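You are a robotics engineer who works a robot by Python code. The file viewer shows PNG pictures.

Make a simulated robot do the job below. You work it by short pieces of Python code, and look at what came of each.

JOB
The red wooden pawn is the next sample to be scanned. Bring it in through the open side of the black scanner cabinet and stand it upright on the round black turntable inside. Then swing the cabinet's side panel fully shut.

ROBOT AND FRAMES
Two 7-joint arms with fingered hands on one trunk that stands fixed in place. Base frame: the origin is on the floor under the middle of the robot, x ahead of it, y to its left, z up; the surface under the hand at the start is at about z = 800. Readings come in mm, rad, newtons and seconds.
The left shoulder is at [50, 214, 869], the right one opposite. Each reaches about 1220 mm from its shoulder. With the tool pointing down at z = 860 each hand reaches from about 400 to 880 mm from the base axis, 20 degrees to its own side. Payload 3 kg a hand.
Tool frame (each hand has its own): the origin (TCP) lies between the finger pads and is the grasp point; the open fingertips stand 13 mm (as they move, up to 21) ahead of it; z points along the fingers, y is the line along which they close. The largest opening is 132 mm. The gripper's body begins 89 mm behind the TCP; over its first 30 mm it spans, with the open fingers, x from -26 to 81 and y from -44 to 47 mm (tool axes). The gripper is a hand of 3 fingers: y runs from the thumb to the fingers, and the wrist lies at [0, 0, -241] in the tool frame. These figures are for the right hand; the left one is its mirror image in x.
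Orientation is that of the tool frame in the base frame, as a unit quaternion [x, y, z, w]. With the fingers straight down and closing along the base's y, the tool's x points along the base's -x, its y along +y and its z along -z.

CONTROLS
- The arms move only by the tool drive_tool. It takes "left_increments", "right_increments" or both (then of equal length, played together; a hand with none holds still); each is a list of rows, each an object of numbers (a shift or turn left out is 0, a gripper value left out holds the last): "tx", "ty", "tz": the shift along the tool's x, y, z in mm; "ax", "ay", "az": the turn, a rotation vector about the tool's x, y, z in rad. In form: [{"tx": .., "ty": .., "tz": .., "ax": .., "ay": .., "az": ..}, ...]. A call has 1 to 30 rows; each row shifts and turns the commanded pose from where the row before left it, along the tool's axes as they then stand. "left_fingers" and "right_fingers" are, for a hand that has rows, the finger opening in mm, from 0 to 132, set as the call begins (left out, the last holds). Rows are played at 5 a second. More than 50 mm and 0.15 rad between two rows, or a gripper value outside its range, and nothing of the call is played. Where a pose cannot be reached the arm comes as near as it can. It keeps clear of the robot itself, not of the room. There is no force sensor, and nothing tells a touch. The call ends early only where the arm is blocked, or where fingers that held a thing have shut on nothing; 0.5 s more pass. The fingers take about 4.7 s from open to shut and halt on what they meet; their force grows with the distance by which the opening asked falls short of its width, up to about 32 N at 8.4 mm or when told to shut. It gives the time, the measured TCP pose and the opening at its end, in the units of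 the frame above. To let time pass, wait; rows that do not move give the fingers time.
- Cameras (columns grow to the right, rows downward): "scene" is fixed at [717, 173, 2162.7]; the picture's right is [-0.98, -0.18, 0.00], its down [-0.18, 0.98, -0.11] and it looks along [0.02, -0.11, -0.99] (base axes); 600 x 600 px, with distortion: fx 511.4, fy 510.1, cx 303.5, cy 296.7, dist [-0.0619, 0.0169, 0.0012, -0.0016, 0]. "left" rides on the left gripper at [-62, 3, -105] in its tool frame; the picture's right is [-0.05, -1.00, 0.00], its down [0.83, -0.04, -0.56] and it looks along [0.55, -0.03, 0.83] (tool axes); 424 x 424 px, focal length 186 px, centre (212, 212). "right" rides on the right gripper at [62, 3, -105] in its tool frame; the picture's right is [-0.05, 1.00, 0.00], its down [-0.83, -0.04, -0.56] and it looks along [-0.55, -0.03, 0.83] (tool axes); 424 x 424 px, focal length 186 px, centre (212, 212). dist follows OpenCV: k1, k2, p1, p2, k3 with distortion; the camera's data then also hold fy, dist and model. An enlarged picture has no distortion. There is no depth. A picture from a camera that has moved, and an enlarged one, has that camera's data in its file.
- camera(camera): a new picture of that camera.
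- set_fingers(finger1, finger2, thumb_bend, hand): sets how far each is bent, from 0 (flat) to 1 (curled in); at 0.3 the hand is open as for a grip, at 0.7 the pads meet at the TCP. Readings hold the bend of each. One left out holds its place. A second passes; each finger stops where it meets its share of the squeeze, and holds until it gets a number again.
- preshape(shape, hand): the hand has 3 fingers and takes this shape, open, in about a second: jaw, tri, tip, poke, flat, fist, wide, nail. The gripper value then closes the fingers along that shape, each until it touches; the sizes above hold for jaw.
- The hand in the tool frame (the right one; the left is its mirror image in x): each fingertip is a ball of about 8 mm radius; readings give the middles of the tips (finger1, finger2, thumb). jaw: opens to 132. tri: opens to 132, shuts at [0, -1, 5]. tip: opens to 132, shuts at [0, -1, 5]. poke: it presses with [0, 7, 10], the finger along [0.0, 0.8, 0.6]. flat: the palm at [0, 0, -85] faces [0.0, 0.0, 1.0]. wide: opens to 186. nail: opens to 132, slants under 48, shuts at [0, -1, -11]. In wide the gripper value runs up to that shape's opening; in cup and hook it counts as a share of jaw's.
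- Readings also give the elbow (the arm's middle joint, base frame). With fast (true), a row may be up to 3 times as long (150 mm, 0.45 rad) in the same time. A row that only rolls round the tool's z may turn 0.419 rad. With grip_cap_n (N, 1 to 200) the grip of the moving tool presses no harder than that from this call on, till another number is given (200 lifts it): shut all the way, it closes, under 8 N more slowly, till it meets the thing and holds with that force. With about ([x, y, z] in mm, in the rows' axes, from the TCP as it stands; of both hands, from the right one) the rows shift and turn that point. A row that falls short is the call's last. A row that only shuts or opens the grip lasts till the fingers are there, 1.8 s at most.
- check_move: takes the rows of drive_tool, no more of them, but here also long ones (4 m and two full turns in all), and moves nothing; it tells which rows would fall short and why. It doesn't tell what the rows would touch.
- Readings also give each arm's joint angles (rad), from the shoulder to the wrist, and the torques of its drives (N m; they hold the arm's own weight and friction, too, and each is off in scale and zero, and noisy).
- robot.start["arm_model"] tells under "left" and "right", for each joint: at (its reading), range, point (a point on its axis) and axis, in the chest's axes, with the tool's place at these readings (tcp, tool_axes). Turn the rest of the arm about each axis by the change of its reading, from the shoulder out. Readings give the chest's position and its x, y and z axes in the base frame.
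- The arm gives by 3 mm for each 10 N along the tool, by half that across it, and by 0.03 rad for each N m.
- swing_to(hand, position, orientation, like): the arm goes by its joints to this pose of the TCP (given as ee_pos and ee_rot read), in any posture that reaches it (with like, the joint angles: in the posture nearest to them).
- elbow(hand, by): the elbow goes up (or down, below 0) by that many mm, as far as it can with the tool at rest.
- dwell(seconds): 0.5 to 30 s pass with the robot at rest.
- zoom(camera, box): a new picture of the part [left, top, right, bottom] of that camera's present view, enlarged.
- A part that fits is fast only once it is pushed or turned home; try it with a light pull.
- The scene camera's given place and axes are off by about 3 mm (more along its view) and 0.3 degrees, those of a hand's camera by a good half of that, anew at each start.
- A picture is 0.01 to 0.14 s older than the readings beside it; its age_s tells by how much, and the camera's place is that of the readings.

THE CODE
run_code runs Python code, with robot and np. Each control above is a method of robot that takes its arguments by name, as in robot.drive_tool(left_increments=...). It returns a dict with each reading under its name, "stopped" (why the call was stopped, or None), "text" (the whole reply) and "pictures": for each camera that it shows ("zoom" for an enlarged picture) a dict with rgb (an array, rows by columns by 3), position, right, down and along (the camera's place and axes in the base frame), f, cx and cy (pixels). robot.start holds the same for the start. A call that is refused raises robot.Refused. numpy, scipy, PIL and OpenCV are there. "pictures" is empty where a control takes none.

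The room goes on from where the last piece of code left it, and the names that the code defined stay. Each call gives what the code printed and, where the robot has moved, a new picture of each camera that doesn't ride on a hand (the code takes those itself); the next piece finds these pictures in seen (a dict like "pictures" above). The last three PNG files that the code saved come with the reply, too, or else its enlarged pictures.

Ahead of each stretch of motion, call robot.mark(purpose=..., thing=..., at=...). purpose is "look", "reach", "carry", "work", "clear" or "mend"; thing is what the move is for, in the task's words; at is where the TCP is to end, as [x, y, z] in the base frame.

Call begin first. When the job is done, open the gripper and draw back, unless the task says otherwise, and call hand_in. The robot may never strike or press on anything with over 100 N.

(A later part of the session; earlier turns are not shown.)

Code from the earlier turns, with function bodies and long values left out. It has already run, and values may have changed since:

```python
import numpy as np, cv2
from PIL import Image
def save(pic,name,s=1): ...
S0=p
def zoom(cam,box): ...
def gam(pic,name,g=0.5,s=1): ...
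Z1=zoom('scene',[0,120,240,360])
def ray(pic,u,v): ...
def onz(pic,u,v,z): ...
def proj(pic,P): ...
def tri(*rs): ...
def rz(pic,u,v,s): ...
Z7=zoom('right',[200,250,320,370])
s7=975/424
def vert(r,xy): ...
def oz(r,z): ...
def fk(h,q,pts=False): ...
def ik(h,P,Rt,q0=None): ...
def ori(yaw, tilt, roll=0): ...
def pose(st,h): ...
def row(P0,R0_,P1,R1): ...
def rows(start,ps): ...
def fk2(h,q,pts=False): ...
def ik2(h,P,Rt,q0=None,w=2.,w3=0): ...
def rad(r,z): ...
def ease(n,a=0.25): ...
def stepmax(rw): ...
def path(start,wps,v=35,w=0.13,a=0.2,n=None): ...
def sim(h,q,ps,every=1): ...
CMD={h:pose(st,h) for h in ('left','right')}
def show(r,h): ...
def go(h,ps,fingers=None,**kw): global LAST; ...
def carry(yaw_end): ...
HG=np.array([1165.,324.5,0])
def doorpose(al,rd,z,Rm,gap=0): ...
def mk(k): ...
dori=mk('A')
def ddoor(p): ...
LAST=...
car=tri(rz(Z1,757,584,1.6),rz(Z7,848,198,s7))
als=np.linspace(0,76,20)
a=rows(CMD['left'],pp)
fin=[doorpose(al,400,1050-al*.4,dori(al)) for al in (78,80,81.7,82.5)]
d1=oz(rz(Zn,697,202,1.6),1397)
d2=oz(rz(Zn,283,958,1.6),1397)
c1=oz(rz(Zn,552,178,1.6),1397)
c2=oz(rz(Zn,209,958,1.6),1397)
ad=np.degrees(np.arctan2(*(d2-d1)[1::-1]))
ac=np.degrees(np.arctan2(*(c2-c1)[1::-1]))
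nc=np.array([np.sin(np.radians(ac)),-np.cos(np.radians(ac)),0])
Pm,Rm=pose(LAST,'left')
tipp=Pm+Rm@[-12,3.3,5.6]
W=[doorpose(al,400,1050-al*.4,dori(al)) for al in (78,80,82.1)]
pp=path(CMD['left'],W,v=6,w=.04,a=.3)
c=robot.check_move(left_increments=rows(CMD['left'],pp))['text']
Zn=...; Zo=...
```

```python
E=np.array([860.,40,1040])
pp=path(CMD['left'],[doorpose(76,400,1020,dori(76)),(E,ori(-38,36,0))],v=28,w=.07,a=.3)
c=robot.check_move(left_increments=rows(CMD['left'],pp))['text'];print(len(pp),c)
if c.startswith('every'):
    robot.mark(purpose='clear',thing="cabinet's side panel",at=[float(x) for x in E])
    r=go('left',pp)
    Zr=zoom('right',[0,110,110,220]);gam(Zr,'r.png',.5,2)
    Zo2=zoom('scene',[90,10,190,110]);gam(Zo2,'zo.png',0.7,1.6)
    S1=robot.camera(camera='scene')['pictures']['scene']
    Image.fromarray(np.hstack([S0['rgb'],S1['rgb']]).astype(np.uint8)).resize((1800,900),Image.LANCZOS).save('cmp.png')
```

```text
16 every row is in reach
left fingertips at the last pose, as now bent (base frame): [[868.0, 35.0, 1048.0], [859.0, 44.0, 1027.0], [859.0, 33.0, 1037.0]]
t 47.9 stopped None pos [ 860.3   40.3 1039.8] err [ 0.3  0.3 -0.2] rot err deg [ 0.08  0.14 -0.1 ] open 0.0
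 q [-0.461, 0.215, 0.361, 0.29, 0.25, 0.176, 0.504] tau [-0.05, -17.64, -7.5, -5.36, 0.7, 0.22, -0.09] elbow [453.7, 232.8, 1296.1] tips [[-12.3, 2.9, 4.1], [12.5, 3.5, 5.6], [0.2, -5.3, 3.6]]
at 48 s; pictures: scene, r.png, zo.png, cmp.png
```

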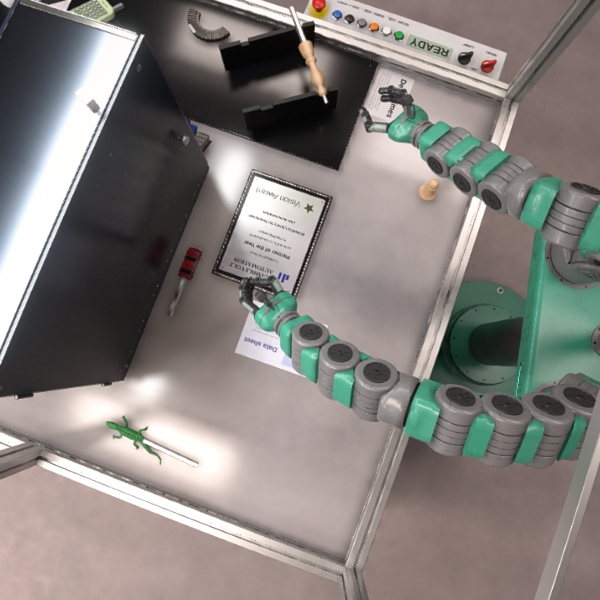

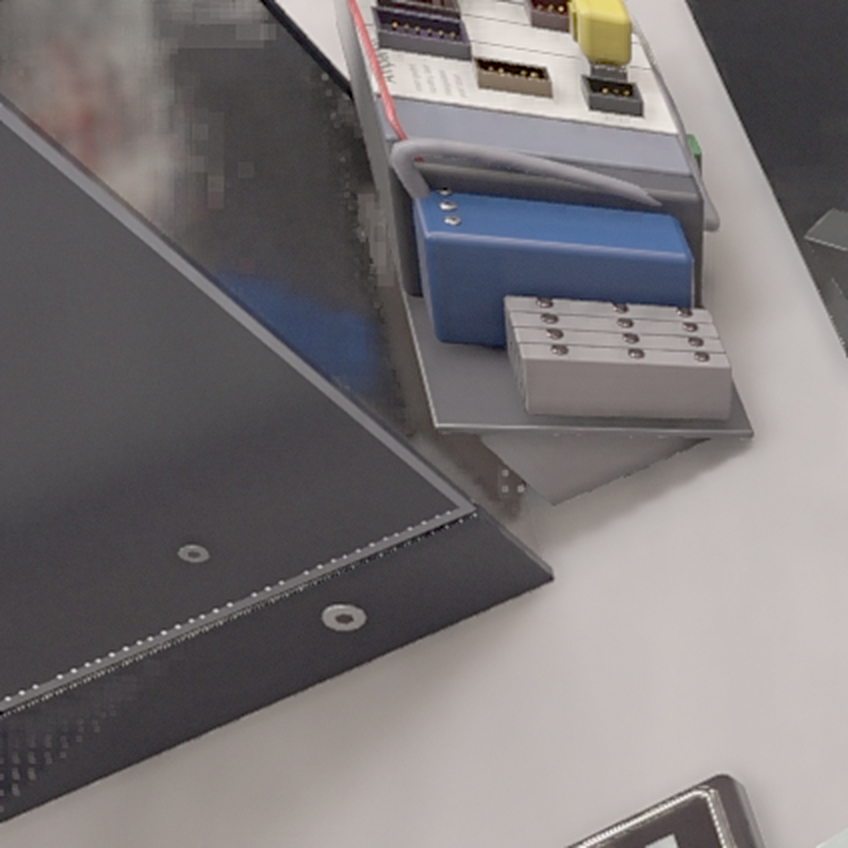

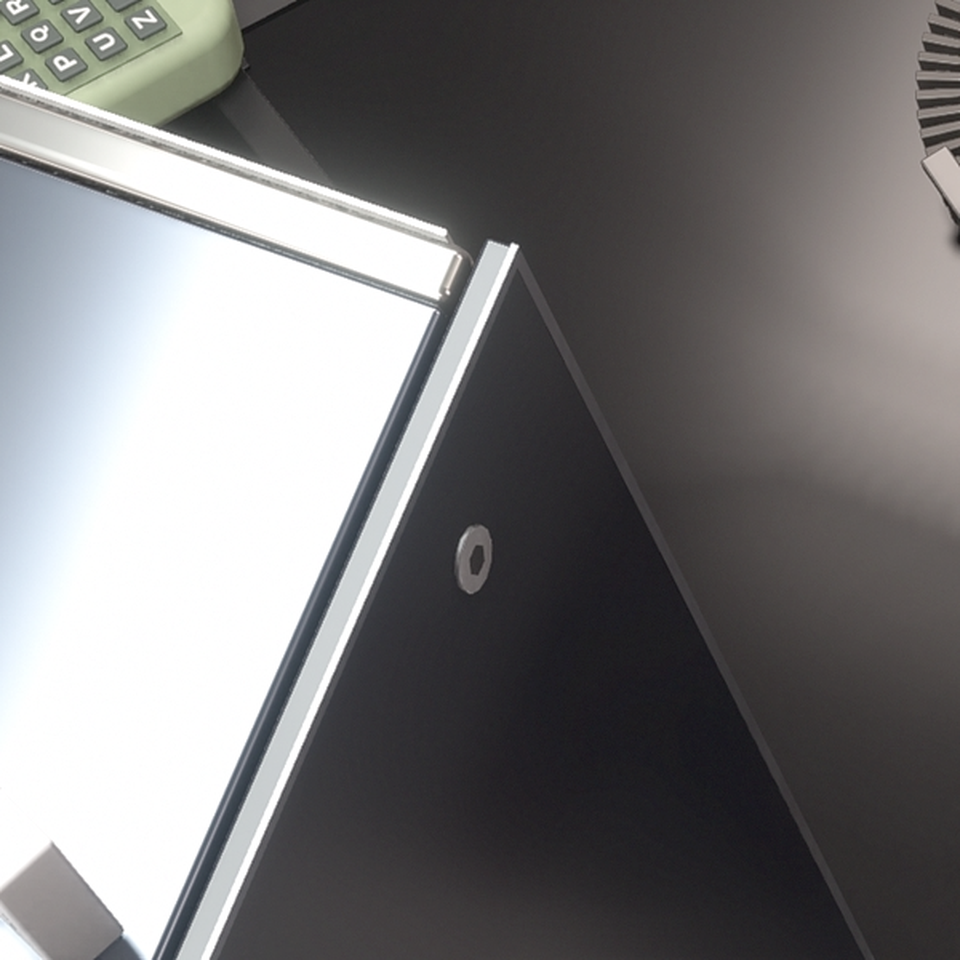

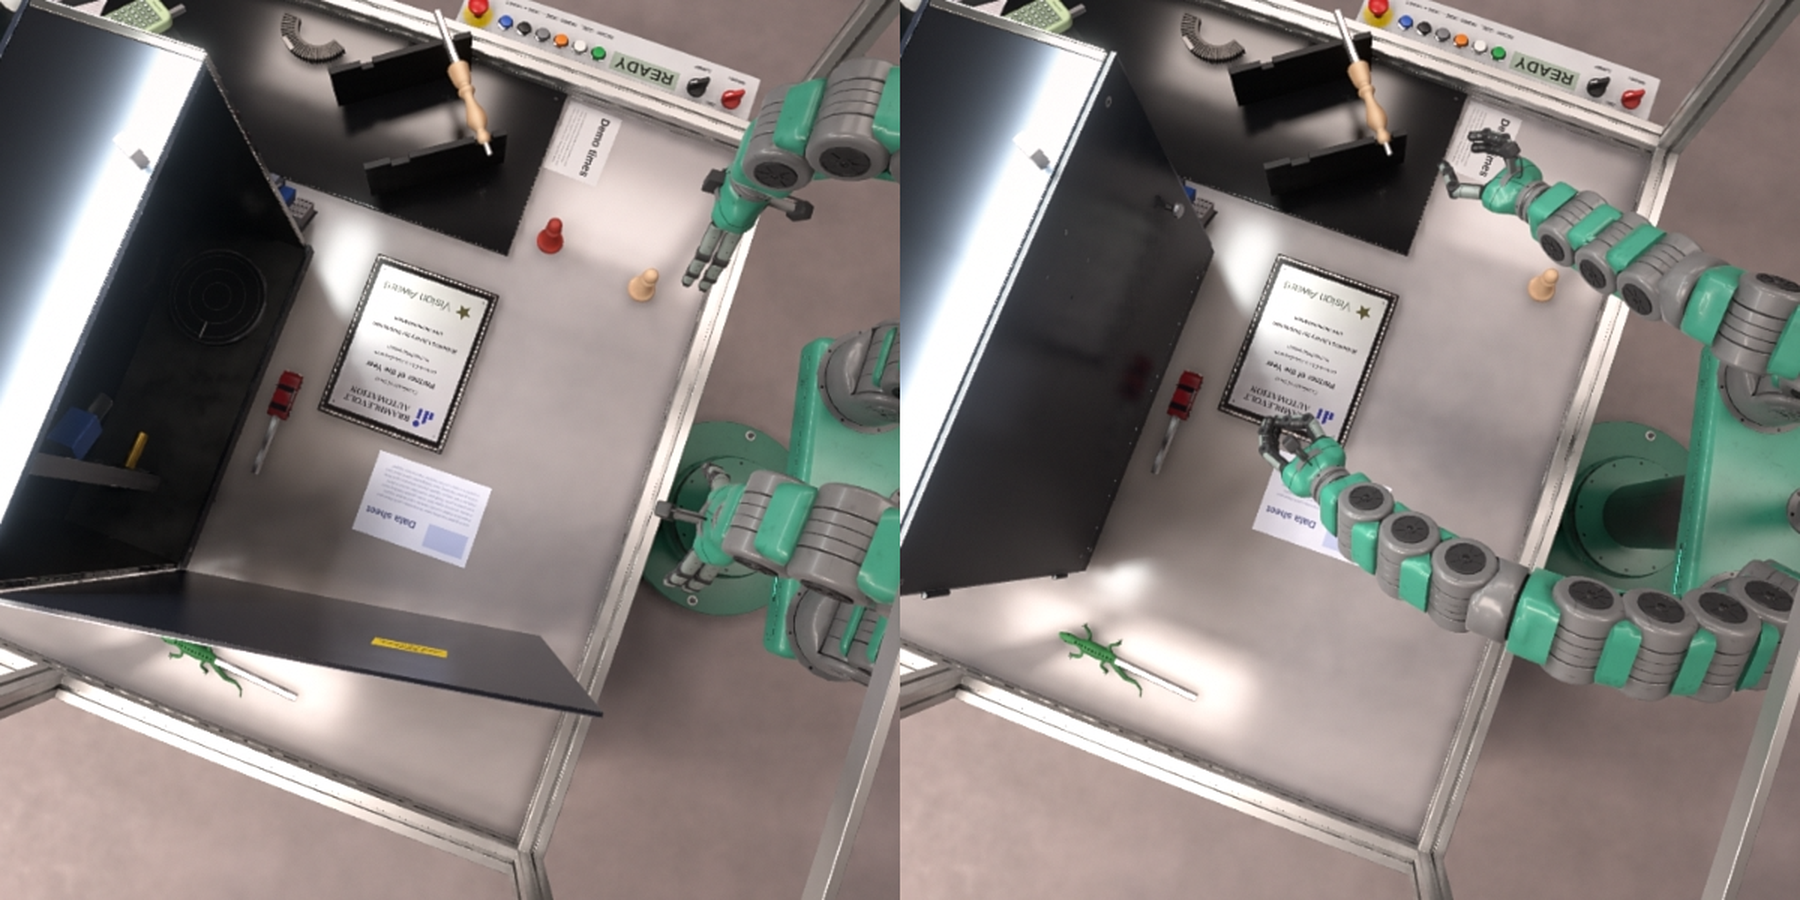

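```python
robot.mark(purpose='clear',thing="cabinet's side panel",at=[float(x) for x in CMD['left'][0]])
r=go('left',[CMD['left']],50)
Zo3=zoom('scene',[90,10,190,110])
g=lambda p:cv2.cvtColor(np.asarray(p['rgb']).astype(np.uint8),cv2.COLOR_RGB2GRAY).astype(np.float32)[310:390,260:340]
print('panel shift px since pressed home',cv2.phaseCorrelate(g(Zo),g(Zo3))[0])
```

```text
t 49.0 stopped None pos [ 860.1   40.  1039.5] err [ 0.1  0.  -0.5] rot err deg [ 0.17  0.11 -0.05] open 49.0
 q [-0.463, 0.215, 0.363, 0.291, 0.25, 0.175, 0.503] tau [0.8, -17.56, -7.36, -4.14, 0.78, -0.41, -0.07] elbow [453.7, 232.8, 1296.1] tips [[-11.6, 32.7, 5.3], [11.8, 32.5, 5.6], [-0.1, -33.9, 4.4]]
panel shift px since pressed home (0.04078128109271262, 0.00740846344214674)
at 49 s; pictures: scene, 146_zoom.png
```

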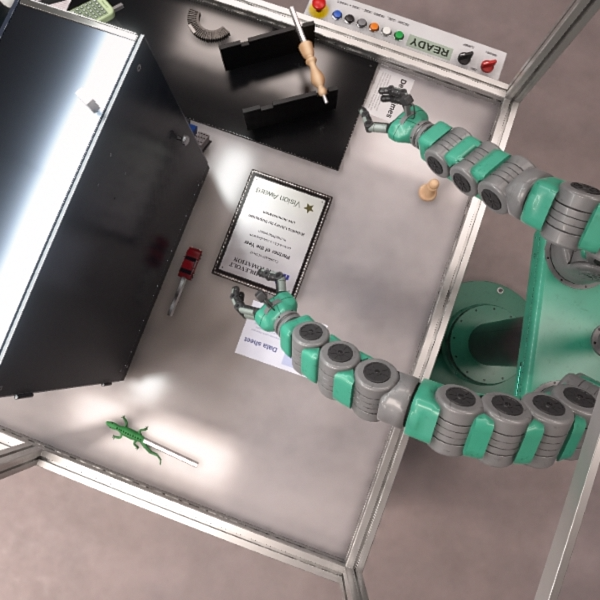

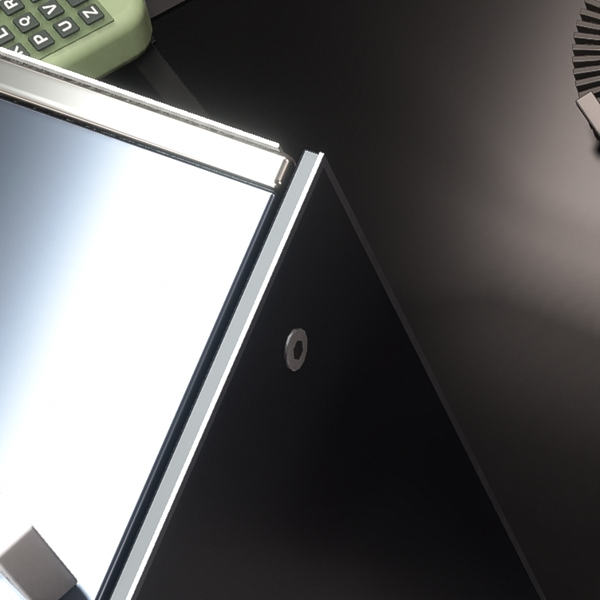

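Request:
hand_in()

```text
Handed in.
```

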